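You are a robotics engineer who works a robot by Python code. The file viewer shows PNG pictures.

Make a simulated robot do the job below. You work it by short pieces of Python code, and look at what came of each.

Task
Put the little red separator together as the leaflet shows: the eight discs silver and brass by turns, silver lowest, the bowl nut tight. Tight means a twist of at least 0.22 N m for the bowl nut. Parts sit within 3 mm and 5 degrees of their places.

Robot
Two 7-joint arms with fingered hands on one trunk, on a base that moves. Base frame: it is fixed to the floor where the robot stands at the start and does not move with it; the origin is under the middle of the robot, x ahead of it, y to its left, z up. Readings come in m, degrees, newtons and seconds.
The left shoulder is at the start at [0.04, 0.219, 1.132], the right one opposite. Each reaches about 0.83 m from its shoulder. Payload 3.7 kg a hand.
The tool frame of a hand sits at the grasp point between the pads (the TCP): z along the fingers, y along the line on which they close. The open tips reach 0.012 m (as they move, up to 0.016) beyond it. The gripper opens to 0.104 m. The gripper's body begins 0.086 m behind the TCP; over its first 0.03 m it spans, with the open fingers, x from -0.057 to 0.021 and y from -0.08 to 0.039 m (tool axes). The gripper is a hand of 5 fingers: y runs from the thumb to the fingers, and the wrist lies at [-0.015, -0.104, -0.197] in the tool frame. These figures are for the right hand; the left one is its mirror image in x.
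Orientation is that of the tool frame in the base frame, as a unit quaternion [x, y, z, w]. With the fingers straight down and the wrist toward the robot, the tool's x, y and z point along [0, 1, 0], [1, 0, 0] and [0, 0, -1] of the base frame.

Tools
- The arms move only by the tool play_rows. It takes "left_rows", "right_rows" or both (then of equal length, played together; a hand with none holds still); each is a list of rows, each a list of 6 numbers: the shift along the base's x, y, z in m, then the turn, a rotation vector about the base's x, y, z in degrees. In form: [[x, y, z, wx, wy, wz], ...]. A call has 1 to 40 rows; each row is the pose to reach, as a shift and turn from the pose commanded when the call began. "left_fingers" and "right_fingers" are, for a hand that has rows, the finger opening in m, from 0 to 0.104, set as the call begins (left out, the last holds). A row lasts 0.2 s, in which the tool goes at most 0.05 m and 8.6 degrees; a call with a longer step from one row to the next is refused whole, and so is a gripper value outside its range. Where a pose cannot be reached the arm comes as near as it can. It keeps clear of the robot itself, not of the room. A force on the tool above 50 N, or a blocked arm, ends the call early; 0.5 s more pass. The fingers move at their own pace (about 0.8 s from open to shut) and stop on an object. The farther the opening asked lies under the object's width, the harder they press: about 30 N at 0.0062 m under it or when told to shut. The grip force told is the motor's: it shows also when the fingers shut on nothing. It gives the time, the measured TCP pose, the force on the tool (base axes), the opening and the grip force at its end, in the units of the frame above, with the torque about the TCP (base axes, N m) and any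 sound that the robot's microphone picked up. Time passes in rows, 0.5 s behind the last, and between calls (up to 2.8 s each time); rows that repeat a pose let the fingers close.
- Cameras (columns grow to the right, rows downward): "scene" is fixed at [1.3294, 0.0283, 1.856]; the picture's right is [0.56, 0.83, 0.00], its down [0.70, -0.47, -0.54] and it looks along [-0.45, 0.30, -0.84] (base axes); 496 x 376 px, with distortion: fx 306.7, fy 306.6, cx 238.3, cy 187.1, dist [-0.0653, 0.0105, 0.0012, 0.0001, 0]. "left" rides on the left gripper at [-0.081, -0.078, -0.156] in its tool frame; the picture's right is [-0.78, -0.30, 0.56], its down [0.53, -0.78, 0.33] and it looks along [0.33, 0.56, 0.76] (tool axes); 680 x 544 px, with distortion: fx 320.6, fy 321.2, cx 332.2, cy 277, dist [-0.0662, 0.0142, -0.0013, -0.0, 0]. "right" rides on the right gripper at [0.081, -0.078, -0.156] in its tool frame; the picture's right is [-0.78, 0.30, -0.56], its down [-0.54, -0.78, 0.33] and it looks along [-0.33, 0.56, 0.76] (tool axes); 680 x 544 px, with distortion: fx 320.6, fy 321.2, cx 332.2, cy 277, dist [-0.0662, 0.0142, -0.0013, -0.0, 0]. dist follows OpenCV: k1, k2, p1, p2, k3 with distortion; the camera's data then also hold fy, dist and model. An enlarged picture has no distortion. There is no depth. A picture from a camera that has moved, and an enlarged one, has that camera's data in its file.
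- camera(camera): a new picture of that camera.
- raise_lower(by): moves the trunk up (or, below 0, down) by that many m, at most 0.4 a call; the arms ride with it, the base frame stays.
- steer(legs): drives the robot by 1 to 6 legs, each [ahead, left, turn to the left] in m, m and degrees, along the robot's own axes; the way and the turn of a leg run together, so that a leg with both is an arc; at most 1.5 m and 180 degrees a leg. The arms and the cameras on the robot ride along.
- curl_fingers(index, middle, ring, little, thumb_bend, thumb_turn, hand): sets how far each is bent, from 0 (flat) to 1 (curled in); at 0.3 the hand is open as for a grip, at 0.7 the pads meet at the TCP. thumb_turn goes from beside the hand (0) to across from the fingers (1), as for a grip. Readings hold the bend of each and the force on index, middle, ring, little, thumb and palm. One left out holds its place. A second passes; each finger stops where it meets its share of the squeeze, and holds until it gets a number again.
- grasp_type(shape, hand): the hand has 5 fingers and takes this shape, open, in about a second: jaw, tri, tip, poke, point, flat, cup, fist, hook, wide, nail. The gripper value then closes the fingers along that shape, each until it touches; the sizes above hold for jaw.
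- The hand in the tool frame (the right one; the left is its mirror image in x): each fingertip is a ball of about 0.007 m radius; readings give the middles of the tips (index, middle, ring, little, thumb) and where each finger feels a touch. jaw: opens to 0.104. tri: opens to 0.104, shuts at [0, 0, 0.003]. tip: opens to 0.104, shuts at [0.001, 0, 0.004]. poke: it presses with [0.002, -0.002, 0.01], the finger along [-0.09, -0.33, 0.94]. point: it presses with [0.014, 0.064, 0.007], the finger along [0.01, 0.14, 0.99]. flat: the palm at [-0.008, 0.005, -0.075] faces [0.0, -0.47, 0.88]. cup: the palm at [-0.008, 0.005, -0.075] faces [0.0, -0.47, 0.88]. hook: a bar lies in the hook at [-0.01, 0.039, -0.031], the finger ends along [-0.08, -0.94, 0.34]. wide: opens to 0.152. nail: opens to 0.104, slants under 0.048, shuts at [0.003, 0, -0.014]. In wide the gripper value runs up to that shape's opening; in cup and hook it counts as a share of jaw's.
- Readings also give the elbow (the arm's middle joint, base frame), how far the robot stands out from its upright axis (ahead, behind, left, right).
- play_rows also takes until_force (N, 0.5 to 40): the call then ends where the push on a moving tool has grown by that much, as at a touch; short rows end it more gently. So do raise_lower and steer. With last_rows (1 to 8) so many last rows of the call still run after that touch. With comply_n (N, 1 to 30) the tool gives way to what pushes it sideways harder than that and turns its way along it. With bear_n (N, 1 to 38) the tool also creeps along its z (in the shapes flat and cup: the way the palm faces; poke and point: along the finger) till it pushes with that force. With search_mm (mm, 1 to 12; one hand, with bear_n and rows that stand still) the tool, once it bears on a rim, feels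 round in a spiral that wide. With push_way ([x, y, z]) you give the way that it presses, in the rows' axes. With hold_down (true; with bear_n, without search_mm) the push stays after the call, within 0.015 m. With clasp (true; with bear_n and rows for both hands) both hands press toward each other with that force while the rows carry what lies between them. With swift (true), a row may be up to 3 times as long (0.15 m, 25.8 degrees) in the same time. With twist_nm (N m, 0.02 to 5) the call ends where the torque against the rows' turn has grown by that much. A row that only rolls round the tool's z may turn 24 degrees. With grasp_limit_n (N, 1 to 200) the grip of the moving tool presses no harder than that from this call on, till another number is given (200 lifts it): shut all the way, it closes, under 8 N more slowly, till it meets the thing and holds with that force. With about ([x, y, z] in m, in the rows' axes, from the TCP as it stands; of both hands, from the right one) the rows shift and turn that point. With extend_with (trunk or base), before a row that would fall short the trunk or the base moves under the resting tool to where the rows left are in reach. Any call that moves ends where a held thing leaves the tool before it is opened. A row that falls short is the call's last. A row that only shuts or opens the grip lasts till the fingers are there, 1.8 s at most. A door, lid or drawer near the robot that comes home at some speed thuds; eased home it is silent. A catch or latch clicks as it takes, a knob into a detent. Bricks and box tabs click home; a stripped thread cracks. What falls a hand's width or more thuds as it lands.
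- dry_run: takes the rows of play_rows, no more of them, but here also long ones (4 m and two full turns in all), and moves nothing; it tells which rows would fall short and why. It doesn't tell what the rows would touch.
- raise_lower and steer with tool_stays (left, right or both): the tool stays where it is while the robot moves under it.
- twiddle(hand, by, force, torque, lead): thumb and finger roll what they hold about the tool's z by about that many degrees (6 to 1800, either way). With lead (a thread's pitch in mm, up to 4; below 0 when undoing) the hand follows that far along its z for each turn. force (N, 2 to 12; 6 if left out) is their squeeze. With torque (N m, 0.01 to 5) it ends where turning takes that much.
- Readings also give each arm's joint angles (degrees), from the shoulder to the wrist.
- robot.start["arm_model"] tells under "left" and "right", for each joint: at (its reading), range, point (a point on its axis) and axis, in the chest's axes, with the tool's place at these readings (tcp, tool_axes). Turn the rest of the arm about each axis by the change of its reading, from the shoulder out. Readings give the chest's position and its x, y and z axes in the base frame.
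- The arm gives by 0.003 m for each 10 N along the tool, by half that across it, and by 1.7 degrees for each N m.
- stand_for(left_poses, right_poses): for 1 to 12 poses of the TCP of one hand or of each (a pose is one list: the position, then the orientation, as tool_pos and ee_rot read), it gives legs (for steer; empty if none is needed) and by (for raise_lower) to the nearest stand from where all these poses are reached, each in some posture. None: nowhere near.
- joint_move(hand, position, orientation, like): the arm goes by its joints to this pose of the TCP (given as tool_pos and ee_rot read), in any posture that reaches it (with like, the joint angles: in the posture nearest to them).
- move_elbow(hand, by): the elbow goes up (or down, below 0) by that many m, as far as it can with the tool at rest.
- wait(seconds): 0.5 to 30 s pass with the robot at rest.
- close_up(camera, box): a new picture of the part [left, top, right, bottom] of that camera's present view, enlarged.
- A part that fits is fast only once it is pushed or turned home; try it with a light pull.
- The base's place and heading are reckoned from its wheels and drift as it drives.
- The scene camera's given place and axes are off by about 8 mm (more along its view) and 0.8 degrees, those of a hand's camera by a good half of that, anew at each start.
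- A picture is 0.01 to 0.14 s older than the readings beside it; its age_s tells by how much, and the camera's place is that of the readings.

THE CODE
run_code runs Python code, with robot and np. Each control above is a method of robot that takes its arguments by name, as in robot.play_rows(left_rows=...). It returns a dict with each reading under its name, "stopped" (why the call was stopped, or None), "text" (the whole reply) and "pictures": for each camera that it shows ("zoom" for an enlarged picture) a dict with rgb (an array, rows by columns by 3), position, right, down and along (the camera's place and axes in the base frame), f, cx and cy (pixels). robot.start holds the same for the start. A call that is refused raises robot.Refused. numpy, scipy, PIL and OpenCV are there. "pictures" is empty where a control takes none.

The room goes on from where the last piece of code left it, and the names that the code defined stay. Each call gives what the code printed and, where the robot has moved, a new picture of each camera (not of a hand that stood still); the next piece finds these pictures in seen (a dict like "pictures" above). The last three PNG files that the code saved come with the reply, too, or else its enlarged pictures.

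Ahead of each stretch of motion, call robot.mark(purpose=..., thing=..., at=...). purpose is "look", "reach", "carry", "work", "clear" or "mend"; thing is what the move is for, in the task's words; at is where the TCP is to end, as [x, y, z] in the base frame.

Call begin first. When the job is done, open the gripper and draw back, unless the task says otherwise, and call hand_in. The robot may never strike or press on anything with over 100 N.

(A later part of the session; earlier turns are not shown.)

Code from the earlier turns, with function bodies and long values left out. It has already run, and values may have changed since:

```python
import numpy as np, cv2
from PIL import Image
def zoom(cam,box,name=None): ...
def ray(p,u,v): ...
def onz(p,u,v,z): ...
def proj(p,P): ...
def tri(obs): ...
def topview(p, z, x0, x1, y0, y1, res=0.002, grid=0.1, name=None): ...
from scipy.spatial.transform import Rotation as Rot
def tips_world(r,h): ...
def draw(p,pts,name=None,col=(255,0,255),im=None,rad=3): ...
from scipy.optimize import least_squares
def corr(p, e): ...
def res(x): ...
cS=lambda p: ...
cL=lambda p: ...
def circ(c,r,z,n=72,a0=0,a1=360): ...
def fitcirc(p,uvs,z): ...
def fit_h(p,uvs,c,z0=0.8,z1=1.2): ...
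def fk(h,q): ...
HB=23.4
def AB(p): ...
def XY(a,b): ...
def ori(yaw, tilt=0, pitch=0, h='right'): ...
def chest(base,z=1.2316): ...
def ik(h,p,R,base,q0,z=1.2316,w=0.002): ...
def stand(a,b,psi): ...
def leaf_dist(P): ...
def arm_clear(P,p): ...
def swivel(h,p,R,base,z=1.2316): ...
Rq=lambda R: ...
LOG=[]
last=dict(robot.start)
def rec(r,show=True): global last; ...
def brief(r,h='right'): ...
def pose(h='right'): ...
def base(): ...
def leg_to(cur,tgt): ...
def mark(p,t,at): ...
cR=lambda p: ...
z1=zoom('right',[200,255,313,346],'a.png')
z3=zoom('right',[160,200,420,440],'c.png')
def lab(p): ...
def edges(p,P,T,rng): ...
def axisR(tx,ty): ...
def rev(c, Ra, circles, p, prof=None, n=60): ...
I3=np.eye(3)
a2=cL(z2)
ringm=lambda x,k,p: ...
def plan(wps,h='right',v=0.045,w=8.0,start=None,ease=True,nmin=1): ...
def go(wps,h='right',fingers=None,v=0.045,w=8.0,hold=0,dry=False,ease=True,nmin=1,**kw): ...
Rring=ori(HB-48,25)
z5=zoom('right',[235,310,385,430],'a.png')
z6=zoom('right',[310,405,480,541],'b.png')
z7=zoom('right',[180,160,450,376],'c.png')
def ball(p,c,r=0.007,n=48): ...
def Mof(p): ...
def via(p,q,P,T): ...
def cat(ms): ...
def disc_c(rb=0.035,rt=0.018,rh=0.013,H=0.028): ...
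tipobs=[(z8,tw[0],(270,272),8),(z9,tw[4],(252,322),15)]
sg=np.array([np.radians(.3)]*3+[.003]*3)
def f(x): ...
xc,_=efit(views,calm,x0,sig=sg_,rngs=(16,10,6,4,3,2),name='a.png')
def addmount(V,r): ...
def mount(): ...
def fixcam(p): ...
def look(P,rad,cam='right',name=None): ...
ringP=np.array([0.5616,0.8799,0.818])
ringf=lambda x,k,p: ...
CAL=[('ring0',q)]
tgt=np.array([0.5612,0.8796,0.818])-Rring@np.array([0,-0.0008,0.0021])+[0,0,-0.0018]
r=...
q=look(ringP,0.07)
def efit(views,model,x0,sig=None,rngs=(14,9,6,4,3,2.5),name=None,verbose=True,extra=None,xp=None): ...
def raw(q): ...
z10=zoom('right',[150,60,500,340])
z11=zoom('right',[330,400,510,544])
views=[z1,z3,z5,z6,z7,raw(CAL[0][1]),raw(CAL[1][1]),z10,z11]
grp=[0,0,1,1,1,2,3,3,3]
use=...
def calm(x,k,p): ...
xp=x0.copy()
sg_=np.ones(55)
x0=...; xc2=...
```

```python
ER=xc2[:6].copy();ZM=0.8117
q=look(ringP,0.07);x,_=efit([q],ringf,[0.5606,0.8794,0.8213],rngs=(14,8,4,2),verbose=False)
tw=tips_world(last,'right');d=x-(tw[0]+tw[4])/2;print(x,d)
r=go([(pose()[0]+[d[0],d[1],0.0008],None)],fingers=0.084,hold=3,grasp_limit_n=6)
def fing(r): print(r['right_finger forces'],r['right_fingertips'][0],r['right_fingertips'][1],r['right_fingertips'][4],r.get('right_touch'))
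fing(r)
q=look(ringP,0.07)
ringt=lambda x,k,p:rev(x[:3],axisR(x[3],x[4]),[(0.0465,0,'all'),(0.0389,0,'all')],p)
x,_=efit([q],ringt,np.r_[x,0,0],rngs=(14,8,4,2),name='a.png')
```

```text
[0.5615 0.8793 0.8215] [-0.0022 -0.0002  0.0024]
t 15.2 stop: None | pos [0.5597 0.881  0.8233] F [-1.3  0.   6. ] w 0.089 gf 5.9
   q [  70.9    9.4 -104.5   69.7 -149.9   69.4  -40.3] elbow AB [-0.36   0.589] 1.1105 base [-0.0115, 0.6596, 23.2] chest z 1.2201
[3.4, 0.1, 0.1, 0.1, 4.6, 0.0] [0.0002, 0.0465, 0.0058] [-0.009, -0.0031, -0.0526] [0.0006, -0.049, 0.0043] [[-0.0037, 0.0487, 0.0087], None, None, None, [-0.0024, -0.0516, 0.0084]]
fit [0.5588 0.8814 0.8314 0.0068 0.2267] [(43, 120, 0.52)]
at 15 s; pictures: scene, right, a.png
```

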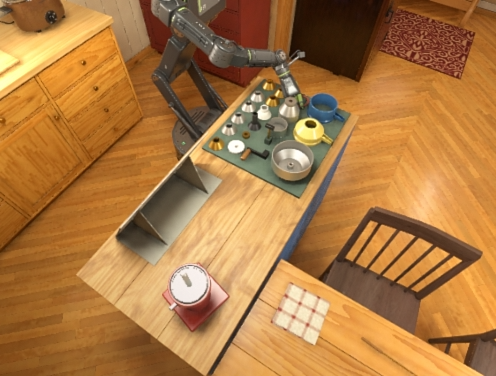

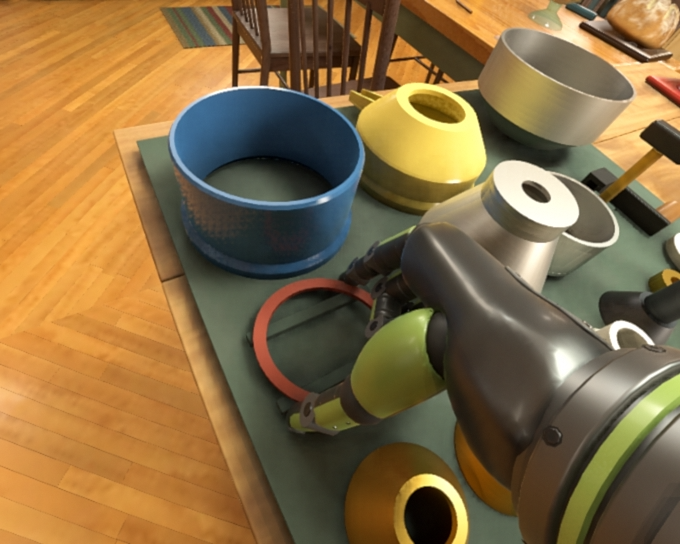

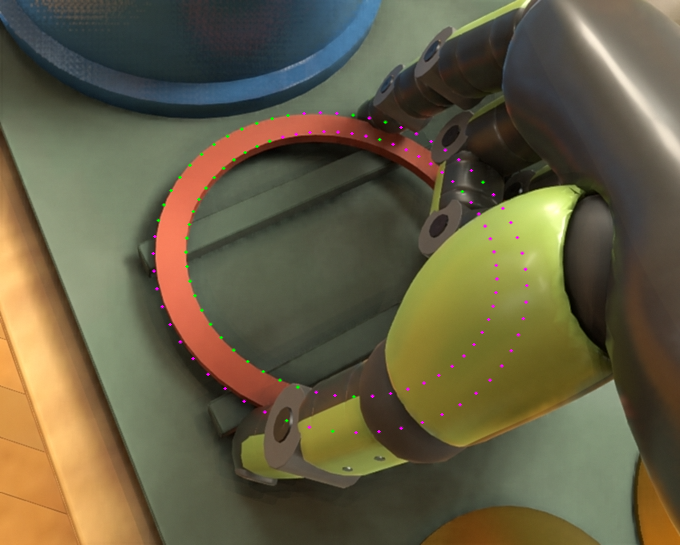

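```python
zl=cL(zoom('left',[590,80,680,190],'b.png'))
q=look([0.56,0.88,0.825],0.06,name='a.png')
zoom('scene',[265,70,335,123],'c.png')
print('\n'.join(l for l in r['text'].split('\n') if not l.startswith('left')))
```

```text
t: 15.2
right_tool_pos: [0.5597, 0.881, 0.8233]
right_ee_rot: [0.82, 0.529, 0.184, -0.12]
right_ft_force: [-1.3, 0.0, 6.0]
right_mean force: [-0.83, -0.35, 5.22]
right_moment: [0.0, -0.01, 0.03]
right_width: 0.089
right_grasp_force: 5.9
right_shape: tip
right_bend: [0.39, 0.97, 0.99, 1.0, 0.35, 0.98]
right_finger forces: [3.4, 0.1, 0.1, 0.1, 4.6, 0.0]
right_fingertips: [[0.0002, 0.0465, 0.0058], [-0.009, -0.0031, -0.0526], [-0.0249, -0.0071, -0.0611], [-0.0358, -0.0079, -0.0667], [0.0006, -0.049, 0.0043]]
right_touch: [[-0.0037, 0.0487, 0.0087], -, -, -, [-0.0024, -0.0516, 0.0084]]
right_joint angles: [70.9, 9.4, -104.5, 69.7, -149.9, 69.4, -40.3]
right_elbow: [0.398, 0.5646, 1.1105]
right joints allow a turn about the tool's z of: [70.0, -30.0]
trunk travel left (down, up): [-0.458, 0.014]
robot x, y, heading: [-0.0115, 0.6596, 23.2]
stands out: [0.655, 0.3, 0.594, 0.322]
chest position: [-0.0112, 0.6655, 1.2201]
chest axes: [[0.9194, 0.3934, -0.0013], [-0.3934, 0.9194, -0.0022], [0.0003, 0.0025, 1.0]]
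at 15 s; pictures: b.png, a.png, c.png
```

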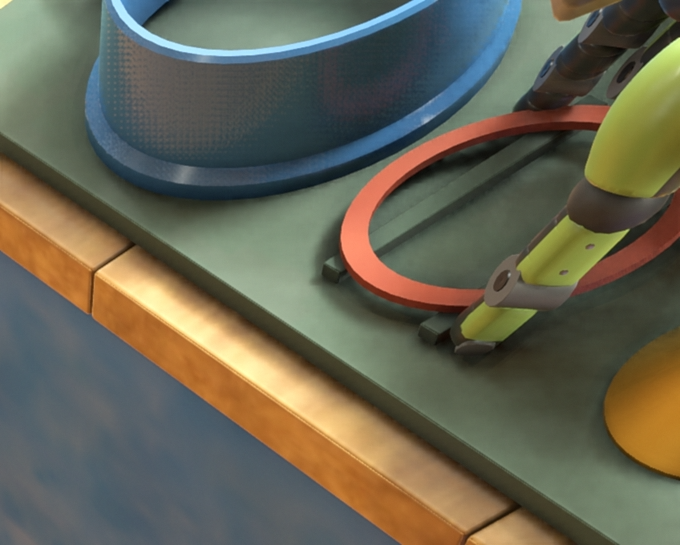

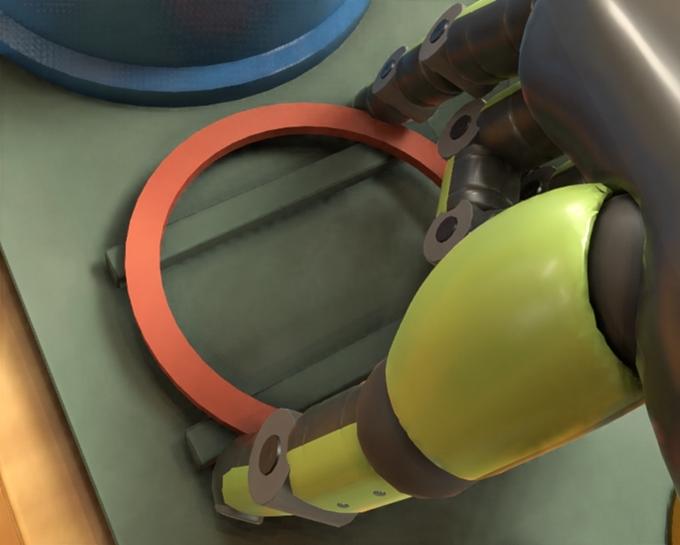

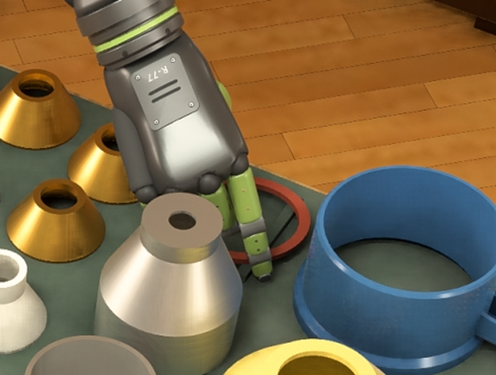

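```python
pts_o=[(125,262),(150,178),(215,120),(300,103),(370,114),(140,345),(190,408),(240,432)]
pts_i=[(160,258),(180,190),(235,142),(305,127),(370,140),(175,330),(215,382),(270,408)]
def ptfit(p,groups,x0,sig):
    # groups: (pts,r,h); x: centre xyz, tilt x, tilt y
    def f(x):
        Ra=axisR(x[3],x[4]);r=[]
        for pts,rad,h in groups:
            for u,v in pts:
                o,d=ray(p,u,v);o=Ra.T@(o-x[:3]);d=Ra.T@d;P=o+d*(h-o[2])/d[2];r.append((np.hypot(P[0],P[1])-rad)/0.0003)
        return np.r_[r,(x-x0)/sig]
    return least_squares(f,np.array(x0,float),x_scale=0.01).x
x=ptfit(q,[(pts_o,.0465,0),(pts_i,.0389,0)],np.r_[0.56,0.88,0.825,0,0],np.array([1,1,1,1,1]));print(x)
x,_=efit([q],ringt,x,rngs=(5,3,2),name='a.png')
tw=tips_world(last,'right');print(tw[[0,4]]-x[:3],pose()[1].T@(x[:3]-pose()[0]))
```

```text
[0.5669 0.8819 0.8073 0.0064 0.0549]
fit [0.5652 0.8815 0.813  0.0552 0.116 ] [(56, 120, 0.55)]
[[ 0.038  -0.0172  0.005 ]
 [-0.0492  0.0219  0.0067]] [-0.002   0.0048  0.0104]
at 15 s; pictures: a.png
```

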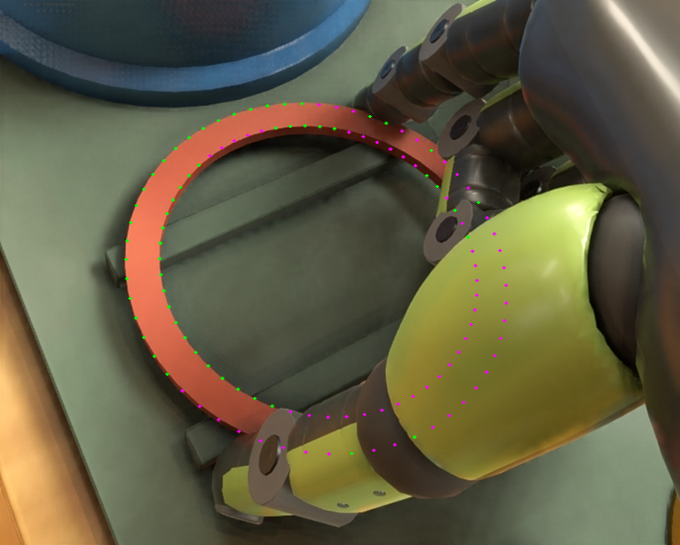

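```python
def ringe(x,k,p):
    # x: centre, tilt2, squeeze along tool y
    a=np.linspace(0,2*np.pi,60,endpoint=False);ey=pose()[1][:,1].copy();ey[2]=0;ey/=np.linalg.norm(ey);ex=np.cross(ey,[0,0,1]);Ra=axisR(x[3],x[4]);Ps=[];Ts=[]
    for r_ in(.0465,.0389):
        Ps.append(np.outer((r_-x[5])*np.cos(a),ey)+np.outer((r_+x[6])*np.sin(a),ex));Ts.append(np.outer(-(r_-x[5])*np.sin(a),ey)+np.outer((r_+x[6])*np.cos(a),ex))
    return np.vstack(Ps)@Ra.T+x[:3],np.vstack(Ts)@Ra.T,np.ones(120,bool)
for pts in(pts_o,pts_i): print([round(float(np.linalg.norm(onz(q,u,v,0.8213)[:2]-(tw[0]+tw[4])[:2]/2)),4) for u,v in pts])
x,_=efit([q],ringe,np.r_[(tw[0]+tw[4])[:2]/2,0.8213,0,0,0.004,0.004],sig=[1,1,.001,.01,.01,1,1],rngs=(14,9,5,3,2),name='a.png')
```

```text
[0.044, 0.045, 0.045, 0.0436, 0.0435, 0.0436, 0.0425, 0.0406]
[0.0365, 0.0374, 0.0372, 0.0365, 0.0362, 0.0358, 0.0353, 0.0339]
fit [ 0.5602  0.8831  0.8213 -0.0007  0.0004  0.0047  0.0013] [(31, 120, 0.54)]
at 15 s; pictures: a.png
```

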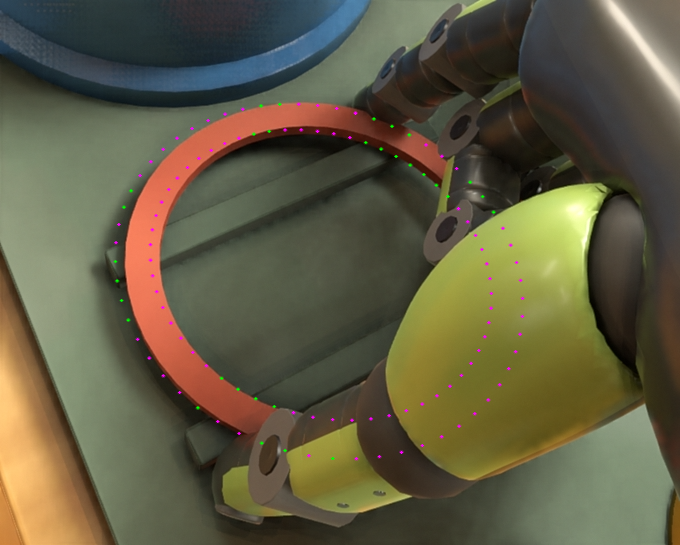

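```python
x2,_=efit([a2],ringf,[0.5625,0.8856,0.8213],sig=[1,1,1e-5],rngs=(6,4,3,2))
sh=np.array([0.5606,0.8794,0.8213])-x2
zl_=dict(zl);zl_['position']=zl['position']+sh
print(zl['position'],a2['position'])
best=[]
lo=[(341,243),(365,195),(440,145),(540,109),(590,105),(370,288),(440,303)];li=[(369,240),(395,195),(460,152),(550,123),(400,275),(460,290)]
def f(x):
    Ra=axisR(x[3],x[4]);r=[]
    for p,gs in((q,[(pts_o,.0465),(pts_i,.0389)]),(zl_,[(lo,.0465),(li,.0389)])):
        for pts,rad in gs:
            for u,v in pts:
                o,d=ray(p,u,v);o=Ra.T@(o-x[:3]);d=Ra.T@d;P=o+d*(0-o[2])/d[2];r.append((np.hypot(P[0],P[1])-rad)/0.0003)
    return np.array(r)
s=least_squares(f,np.r_[0.56,0.88,0.825,0,0],x_scale=0.01,loss='soft_l1');print(s.x,s.fun.round(1))
x,_=efit([q,zl_],ringt,s.x,rngs=(5,3,2),name='a.png')
```

```text
fit [0.5615 0.8861 0.8213] [(99, 120, 0.37)]
[0.0909 1.1307 1.447 ] [0.0903 1.131  1.4473]
[ 0.5611  0.8812  0.8207 -0.0042  0.1411] [  0.5   4.1   6.5   1.6  -2.2   1.   -0.8  -6.6   0.4   3.    3.3  -0.2  -5.5   0.5   0.5  -4.2  -4.9 -10.5 -13.6   0.7   1.9   1.4  -0.2  -4.9 -14.7 -13.7
   0.2  -2.1   4.3]
fit [0.5602 0.8804 0.8208 0.0267 0.1097] [(16, 120, 0.65), (77, 120, 0.49)]
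at 15 s; pictures: a.png
```

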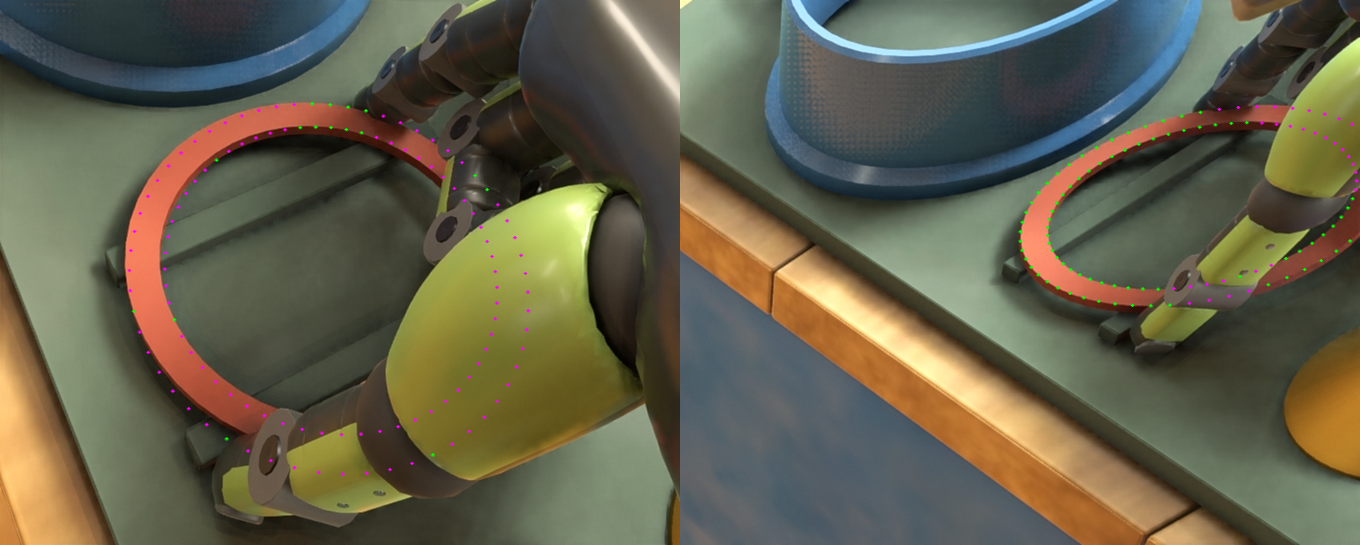

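```python
ey=pose()[1][:,1].copy();ey[2]=0;ey/=np.linalg.norm(ey);ex=np.cross([0,0,1],ey)  # ex: to the index side
from scipy.interpolate import splprep,splev
def redmask(p):
    c=p['rgb'].astype(float);return (c[...,0]>1.45*c[...,1])&(c[...,0]>1.6*c[...,2])&(c[...,0]>100)
Image.fromarray(np.hstack([cv2.resize(q['rgb'][60:480,90:480],None,fx=2,fy=2,interpolation=cv2.INTER_CUBIC),cv2.resize(zl['rgb'][50:330,320:680],None,fx=3,fy=3,interpolation=cv2.INTER_CUBIC)])).save('a.png')
old=CAL[1][1]
im1=topview(corr(raw(old),ER),0.8213,0.50,0.62,0.82,0.94,res=0.0002,grid=0.02);im2=topview(q,0.8213,0.50,0.62,0.82,0.94,res=0.0002,grid=0.02);im3=topview(zl_,0.8213,0.50,0.62,0.82,0.94,res=0.0002,grid=0.02)
Image.fromarray(np.hstack([im1,im2,im3])).save('b.png')
```

```text
at 15 s; pictures: a.png, b.png
```

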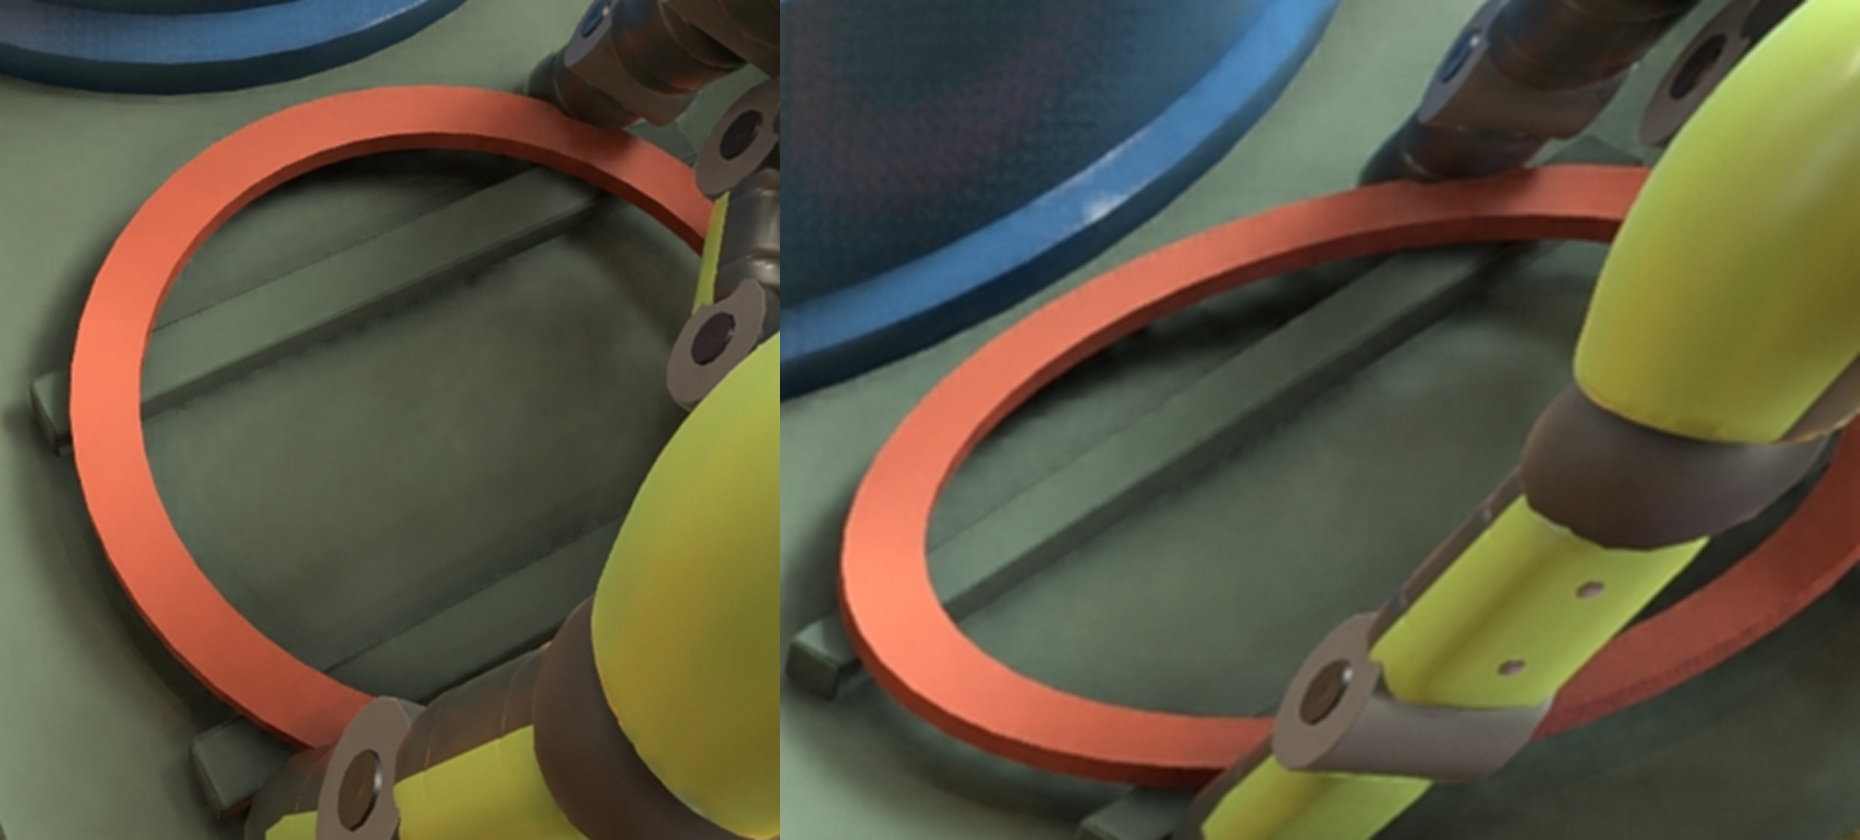

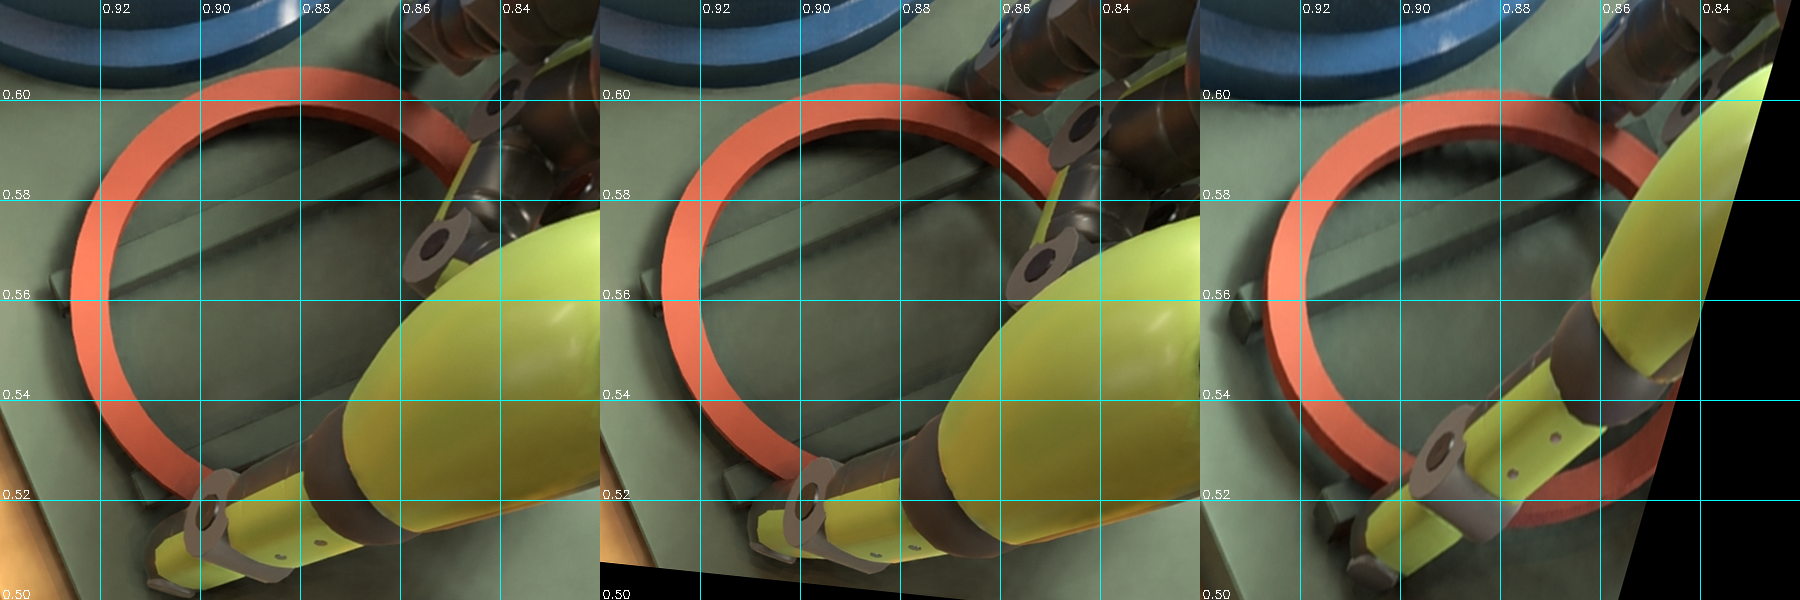

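```python
SEP=np.array([1.0564,0.036]);SEPSTAND=stand(0.15,0.27,0)
def rel(P,R,frm,to):
    # pose (P,R) that holds at stand frm, as seen from stand to
    Rz=Rot.from_euler('z',to[2]-frm[2],degrees=True).as_matrix();P=np.array(P,float)
    return Rz@(P-[frm[0],frm[1],0])+[to[0],to[1],0],Rz@R
mark('carry','sealing ring',[1.0564,0.036,0.965])
p0,R0_=pose()
Pp,Rp=rel([*SEP,1.13],ori(HB-15,25),SEPSTAND,base())
r=go([(p0+[0,0,0.03],None)],v=0.012);fing(r)
q=look(pose()[0],0.06)
def ringe(x,k,p):
    a=np.linspace(0,2*np.pi,60,endpoint=False);ey=pose()[1][:,1].copy();ey[2]=0;ey/=np.linalg.norm(ey);ex=np.cross(ey,[0,0,1]);Ra=axisR(x[3],x[4]);Ps=[];Ts=[]
    for r_ in(.0465,.0389):
        Ps.append(np.outer(r_*x[5]*np.cos(a),ey)+np.outer(r_*x[6]*np.sin(a),ex));Ts.append(np.outer(-r_*x[5]*np.sin(a),ey)+np.outer(r_*x[6]*np.cos(a),ex))
    return np.vstack(Ps)@Ra.T+x[:3],np.vstack(Ts)@Ra.T,np.ones(120,bool)
x,_=efit([q],ringe,np.r_[pose()[0]+[0,0,-0.002],0,0,0.885,1.0],sig=[1,1,.001,.05,.05,.02,.005],rngs=(20,14,9,5,3,2),name='a.png')
```

```text
t 16.5 stop: None | pos [0.5597 0.8788 0.8509] F [-0.1  0.1 -0.5] w 0.0792 gf 2.3
   q [  73.7   10.9 -103.4   73.8 -148.    72.5  -41.2] elbow AB [-0.351  0.592] 1.1264 base [-0.0114, 0.6596, 23.2] chest z 1.2202
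[0.3, 0.1, 0.1, 0.1, 0.2, 0.1] [0.0001, 0.041, 0.0045] [-0.0091, -0.0018, -0.0576] [0.0005, -0.0438, 0.0033] None
fit [0.5625 0.8788 0.8489 0.0104 0.0649 0.8332 1.0029] [(70, 120, 0.38)]
at 16 s; pictures: scene, right, a.png
```

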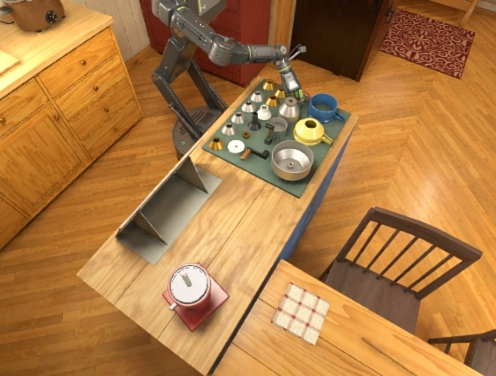

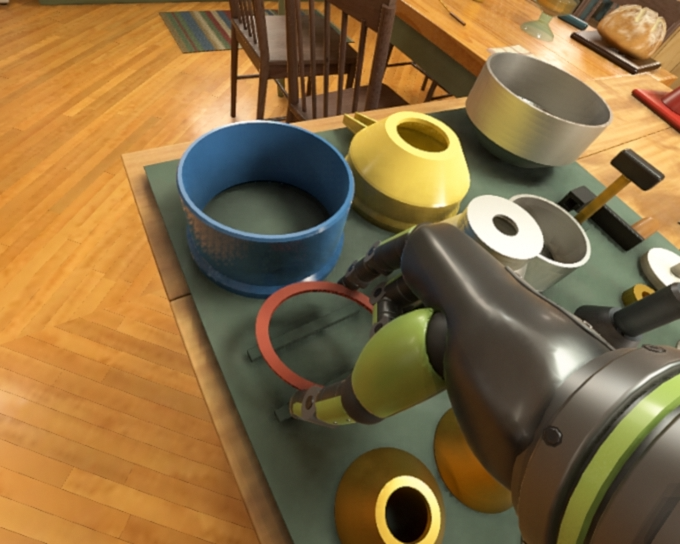

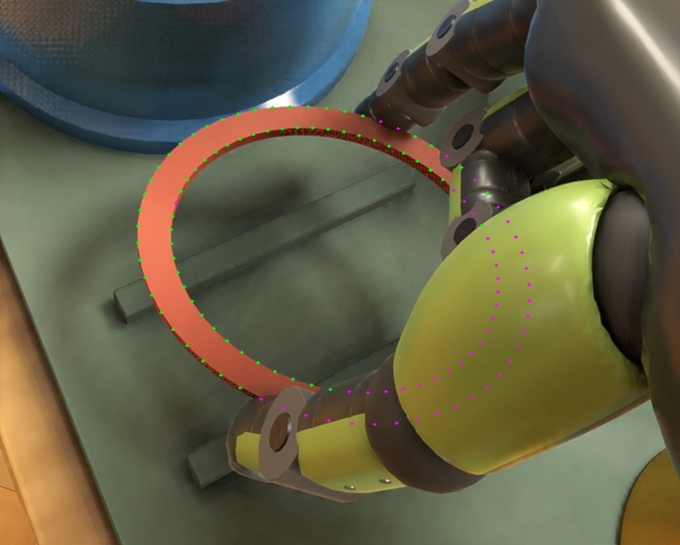

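```python
p0,R0_=pose()
wp=[(p0+[0,0,0.10],R0_),(Pp,Rp)]
if go(wp,dry=True,v=0.035):
    r=go(wp,v=0.035);fing(r)
    q=look(pose()[0],0.06,name='a.png')
```

```text
16 rows: every row is in reach
t 17.5 stop: stopped in row 3 (right hand): the held thing left the tool; the commanded pose is now the measured one | pos [0.5596 0.8806 0.8662] F [ 0.3 -0.2 -1. ] w 0.0831 gf 0.2
   q [  75.3   11.4 -102.7   75.7 -146.7   74.   -41.8] elbow AB [-0.348  0.594] 1.1378 base [-0.0115, 0.6596, 23.2] chest z 1.2202
[0.0, 0.0, 0.0, 0.0, 0.1, 0.0] [0.0001, 0.0492, 0.004] [-0.0093, -0.0038, -0.0471] [-0.0004, -0.0497, 0.0035] None
at 17 s; pictures: scene, right, a.png
```

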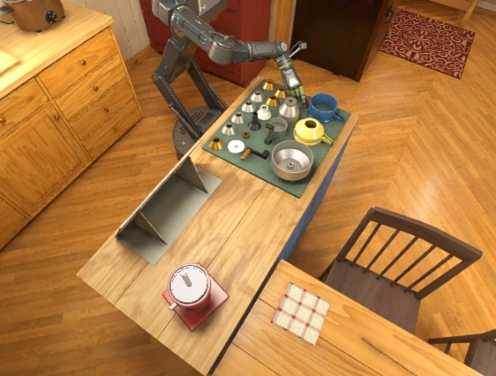

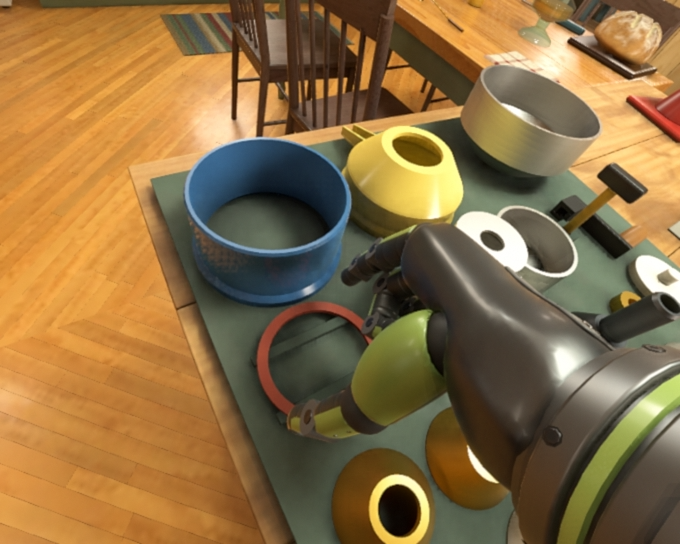

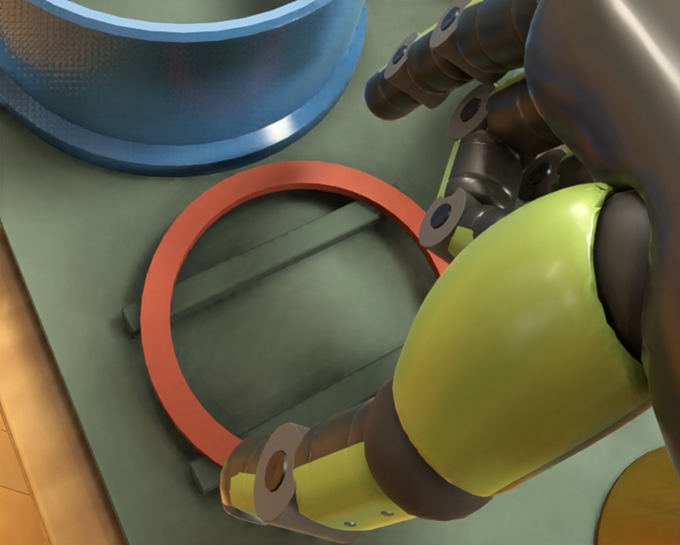

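```python
q=look([0.56,0.88,0.8213],0.06)
x,st=efit([q],ringt,np.r_[0.56,0.88,0.8213,0,0],sig=[1,1,.001,.02,.02],rngs=(25,16,9,5,3,2),name='a.png')
print(np.array(r['right_fingertips']))
```

```text
fit [0.562  0.8796 0.8202 0.005  0.0162] [(74, 120, 0.22)]
[[ 0.0001  0.0492  0.004 ]
 [-0.0093 -0.0038 -0.0471]
 [-0.0247 -0.0077 -0.056 ]
 [-0.0374 -0.0078 -0.0619]
 [-0.0004 -0.0497  0.0035]]
at 17 s; pictures: a.png
```

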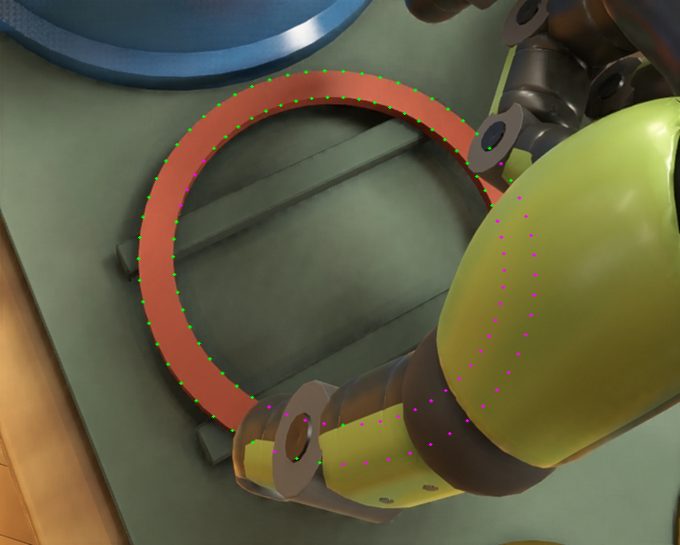

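```python
mark('mend','sealing ring',[0.5615,0.8795,0.824])
tgt=np.array([0.5615,0.8795,0.8198])-Rring@np.array([0,-0.0004,0.0038])+[0,0,0.0006]
p0,_=pose()
r=go([(np.r_[tgt[:2],p0[2]-0.012],Rring),(tgt,Rring)],fingers=0.104,v=0.012);fing(r)
r=go([(pose()[0],None)],fingers=0.084,hold=3,grasp_limit_n=4);fing(r)
print(tips_world(last,'right')[[0,4]],r['right_mean force'])
q=look([0.56,0.88,0.8213],0.06)
x,_=efit([q],ringe,np.r_[0.5615,0.8795,0.8213,0,0,0.93,1.0],sig=[1,1,.001,.02,.02,.05,.005],rngs=(20,14,9,5,3,2),name='a.png')
```

```text
t 18.9 stop: None | pos [0.5619 0.8773 0.8241] F [ 0.5 -0.6 -0.3] w 0.0918 gf 0.0
   q [  71.2    9.9 -104.7   70.3 -149.8   69.6  -40.2] elbow AB [-0.356  0.589] 1.1127 base [-0.0114, 0.6596, 23.2] chest z 1.2202
[0.1, 0.0, 0.0, 0.0, 0.0, 0.0] [-0.0001, 0.0574, 0.0017] [-0.0093, -0.0038, -0.0471] [-0.0001, -0.0588, 0.0021] None
t 20.5 stop: None | pos [0.5618 0.8772 0.8245] F [ 0.1 -0.8 -1.2] w 0.089 gf 3.9
   q [  71.2    9.9 -104.7   70.4 -149.8   69.6  -40.2] elbow AB [-0.355  0.586] 1.1141 base [-0.0114, 0.6596, 23.2] chest z 1.2202
[0.7, 0.1, 0.0, 0.0, 1.4, 0.0] [0.0005, 0.0462, 0.0054] [-0.0085, -0.0023, -0.055] [0.0003, -0.0488, 0.0045] [[-0.0003, 0.04, 0.0028], None, None, None, [0.0003, -0.0448, 0.0055]]
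[[0.605  0.8606 0.8199]
 [0.5183 0.8994 0.8204]] [-0.41, -0.11, 0.22]
fit [ 0.5633  0.8793  0.8213 -0.0158  0.0134  0.9167  1.0001] [(71, 120, 0.21)]
at 21 s; pictures: scene, right, a.png
```

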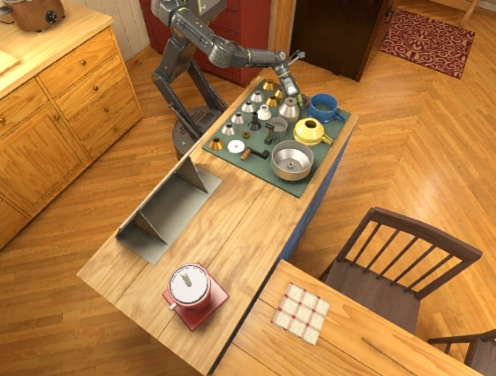

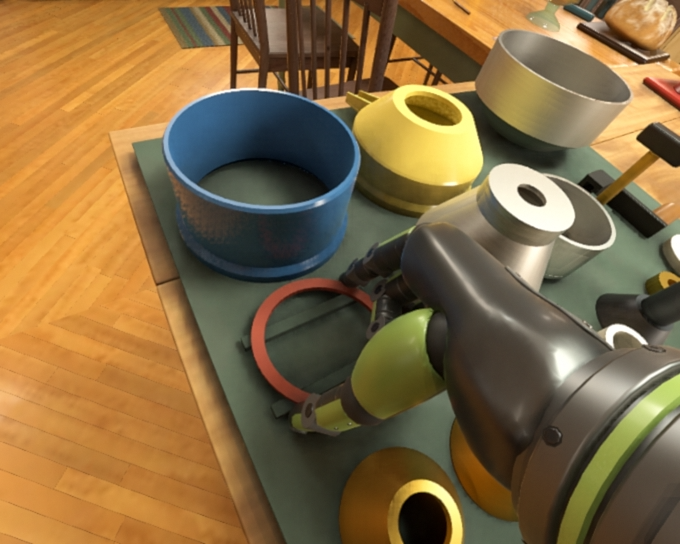

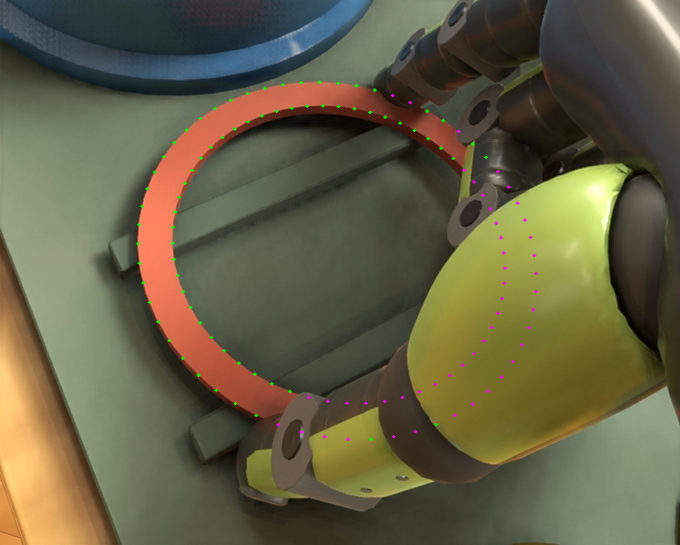

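```python
for l in LOG[-8:]: print(l['t'],l['right_width'],l['right_grasp_force'],l['right_bend'],l['right_fingertips'][0],l['right_fingertips'][4],l['right_finger forces'])
```

```text
10.8 0.1041 0.1 [0.3, 0.93, 0.95, 0.96, 0.3, 0.97] [-0.0002, 0.0582, 0.0021] [0.0001, -0.0599, 0.0021] [0.0, 0.0, 0.0, 0.0, 0.0, 0.0]
12.0 0.1041 0.0 [0.3, 0.93, 0.95, 0.96, 0.3, 0.97] [-0.0002, 0.0582, 0.0021] [0.0001, -0.0599, 0.0021] [0.0, 0.1, 0.0, 0.0, 0.1, 0.1]
13.9 0.1041 0.1 [0.3, 0.93, 0.95, 0.96, 0.3, 0.97] [-0.0003, 0.0595, 0.0016] [0.0012, -0.0603, 0.0022] [0.4, 0.0, 0.0, 0.0, 1.0, 0.0]
15.2 0.089 5.9 [0.39, 0.97, 0.99, 1.0, 0.35, 0.98] [0.0002, 0.0465, 0.0058] [0.0006, -0.049, 0.0043] [3.4, 0.1, 0.1, 0.1, 4.6, 0.0]
16.5 0.0792 2.3 [0.43, 1.0, 1.0, 1.0, 0.38, 0.99] [0.0001, 0.041, 0.0045] [0.0005, -0.0438, 0.0033] [0.3, 0.1, 0.1, 0.1, 0.2, 0.1]
17.5 0.0831 0.2 [0.37, 0.93, 0.95, 0.96, 0.39, 0.98] [0.0001, 0.0492, 0.004] [-0.0004, -0.0497, 0.0035] [0.0, 0.0, 0.0, 0.0, 0.1, 0.0]
18.9 0.0918 0.0 [0.31, 0.93, 0.95, 0.96, 0.34, 0.97] [-0.0001, 0.0574, 0.0017] [-0.0001, -0.0588, 0.0021] [0.1, 0.0, 0.0, 0.0, 0.0, 0.0]
20.5 0.089 3.9 [0.39, 0.98, 0.99, 1.0, 0.36, 0.99] [0.0005, 0.0462, 0.0054] [0.0003, -0.0488, 0.0045] [0.7, 0.1, 0.0, 0.0, 1.4, 0.0]
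at 21 s; pictures: none, as the robot has not moved
```

```python
tw=tips_world(last,'right');ims=[]
for i in(0,4):
    z=look(tw[i],0.02);im=draw(z,ball(z,tw[i])[0],rad=1);draw(z,circ([0.5633,0.8793],0.0465,0.8213,180),im=im,col=(0,255,255),rad=1);ims.append(im)
Image.fromarray(np.hstack(ims)).save('a.png')
```

```text
at 21 s; pictures: a.png
```

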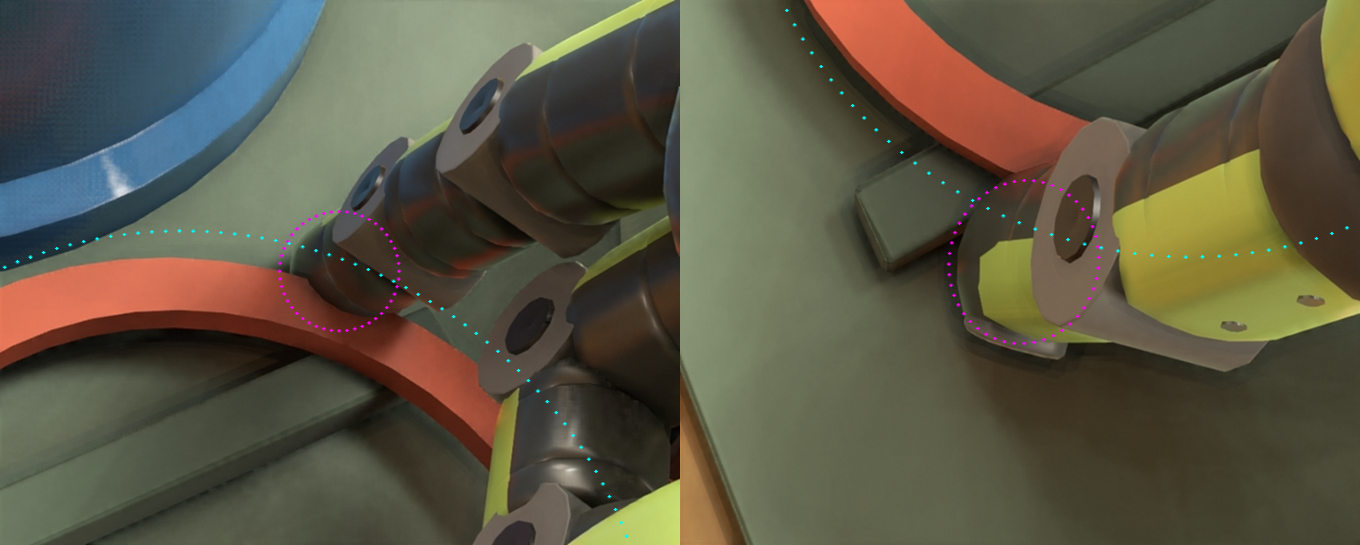

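```python
p0,_=pose()
r=go([(p0+[0,0,0.012],None)],v=0.004,grasp_limit_n=2,hold=1);fing(r)
def ringfit(name=None,x0=None):
    p_,R_=pose();q=look(p_,0.06)
    x,st=efit([q],ringe,np.r_[p_+[0.001,0.001,-0.003],0,0,0.93,1.0] if x0 is None else x0,sig=[1,1,.003,.1,.1,.05,.002],rngs=(20,14,9,5,3,2),name=name,verbose=False)
    tw=tips_world(last,'right');print('ring',x,st,'rel tips',x[:3]-(tw[0]+tw[4])/2);return x
x=ringfit('a.png')
```

```text
t 22.0 stop: None | pos [0.561  0.8761 0.8366] F [-0.2  0.9  0.4] w 0.089 gf 1.8
   q [  72.5   10.6 -104.2   72.3 -149.    71.   -40.5] elbow AB [-0.35   0.589] 1.1236 base [-0.0114, 0.6596, 23.2] chest z 1.2202
[0.4, 0.1, 0.1, 0.0, 0.4, 0.0] [-0.0001, 0.0476, 0.0045] [-0.0096, -0.0038, -0.0524] [0.0002, -0.0495, 0.0039] [[0.0, 0.0429, 0.0021], None, None, None, [-0.0003, -0.0436, 0.0019]]
ring [ 0.5627  0.878   0.833  -0.0943  0.0639  0.9718  0.9999] [(70, 120, 0.32)] rel tips [ 0.0018 -0.0002  0.0002]
at 22 s; pictures: scene, right, a.png
```

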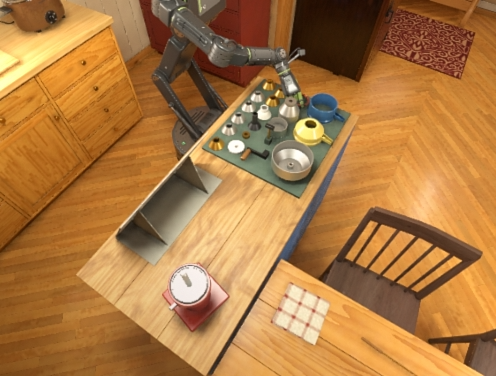

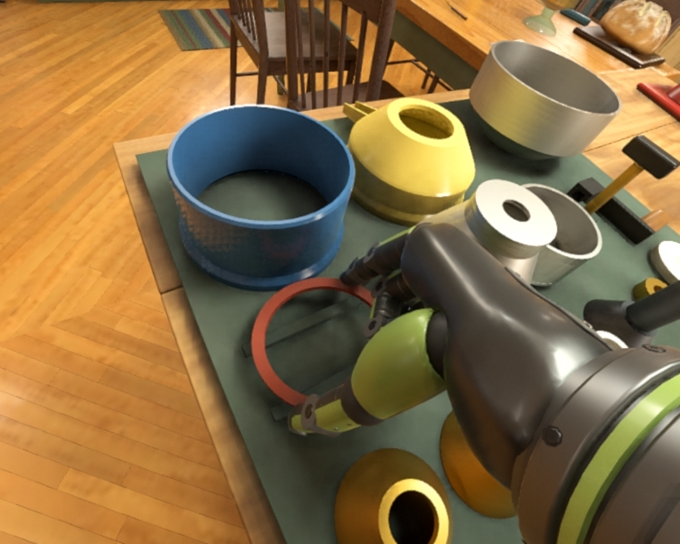

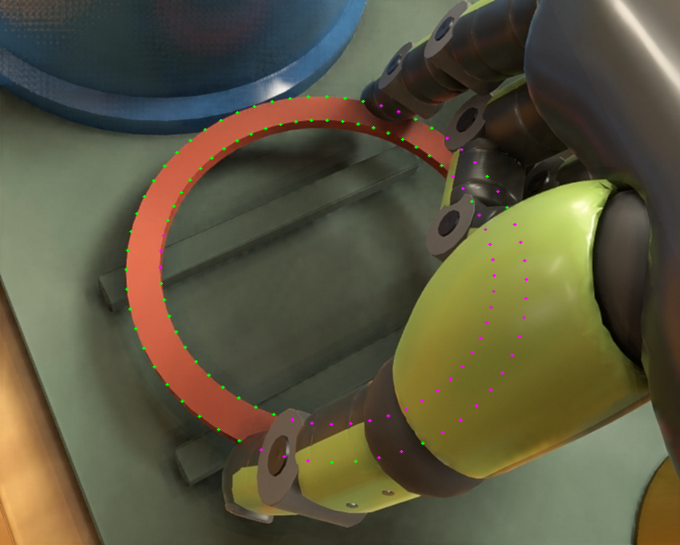

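```python
p0,_=pose()
r=go([(p0+[0,0,0.010],None)],v=0.002,hold=1);fing(r)
x=ringfit('a.png',np.r_[x[:3]+[0,0,0.01],x[3:]])
```

```text
t 23.6 stop: None | pos [0.5605 0.8771 0.846 ] F [ 0.  -0.4 -0.1] w 0.089 gf 1.8
   q [  73.4   11.  -103.8   73.5 -148.3   71.9  -40.9] elbow AB [-0.348  0.591] 1.1284 base [-0.0114, 0.6596, 23.2] chest z 1.2202
[0.3, 0.1, 0.0, 0.0, 0.4, 0.0] [-0.0001, 0.0476, 0.0045] [-0.0096, -0.0038, -0.0524] [0.0002, -0.0495, 0.0039] [[0.0, 0.0434, 0.0034], None, None, None, [-0.0001, -0.0439, 0.0017]]
ring [ 0.5616  0.8791  0.8438 -0.1114  0.0669  0.9641  1.    ] [(69, 120, 0.33)] rel tips [ 0.0012 -0.0001  0.0016]
at 24 s; pictures: scene, right, a.png
```

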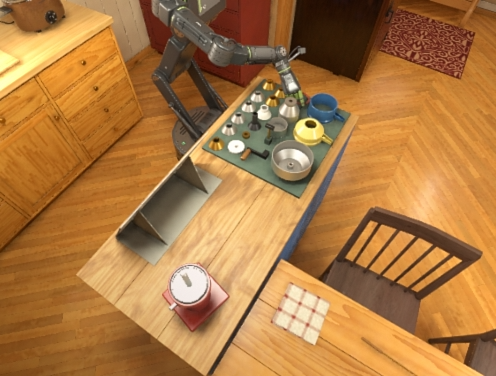

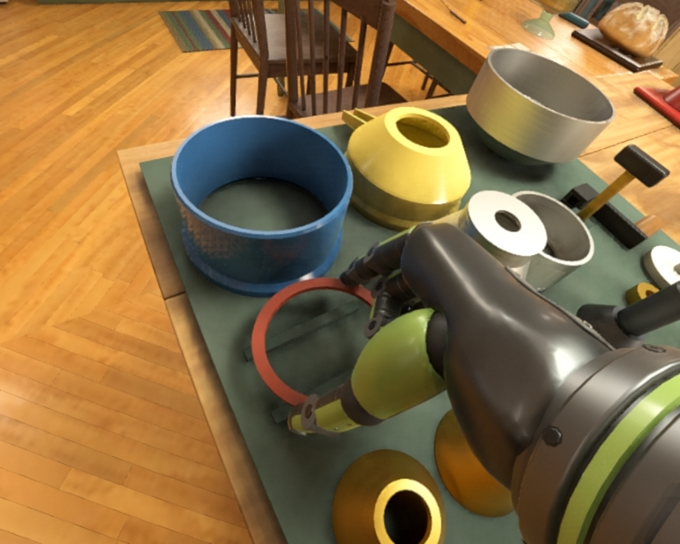

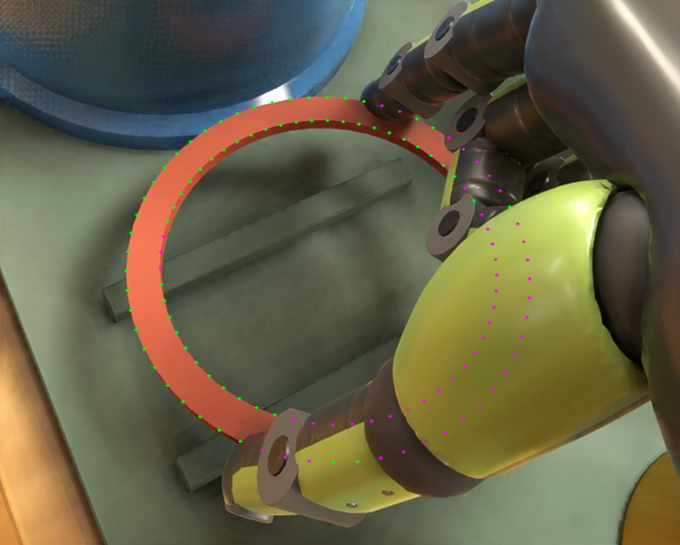

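```python
mark('carry','sealing ring',[1.0564,0.036,0.965])
def crop_tcp(name=None):
    return fixcam(zoom('right',[230,240,450,460],name))
c0=crop_tcp()
p0,R0_=pose()
wp=[(p0+[0,0,0.10],R0_),(Pp,Rp)]
r=go(wp,v=0.026,w=4);fing(r)
c1=crop_tcp();Image.fromarray(np.hstack([c0['rgb'],c1['rgb']])).save('a.png')
```

```text
t 28.4 stop: None | pos [0.7378 0.7249 1.1316] F [0.2 0.8 0.5] w 0.089 gf 2.3
   q [  95.9   35.3  -83.4   55.3  -96.1   57.7 -135.6] elbow AB [-0.223  0.56 ] 1.2552 base [-0.0114, 0.6596, 23.2] chest z 1.2192
[0.4, 0.0, 0.1, 0.0, 0.3, 0.0] [-0.0001, 0.0476, 0.0045] [-0.0096, -0.0038, -0.0524] [0.0002, -0.0495, 0.0039] [[-0.0002, 0.0429, 0.0033], None, None, None, [0.0, -0.0447, 0.0013]]
at 28 s; pictures: scene, right, a.png
```

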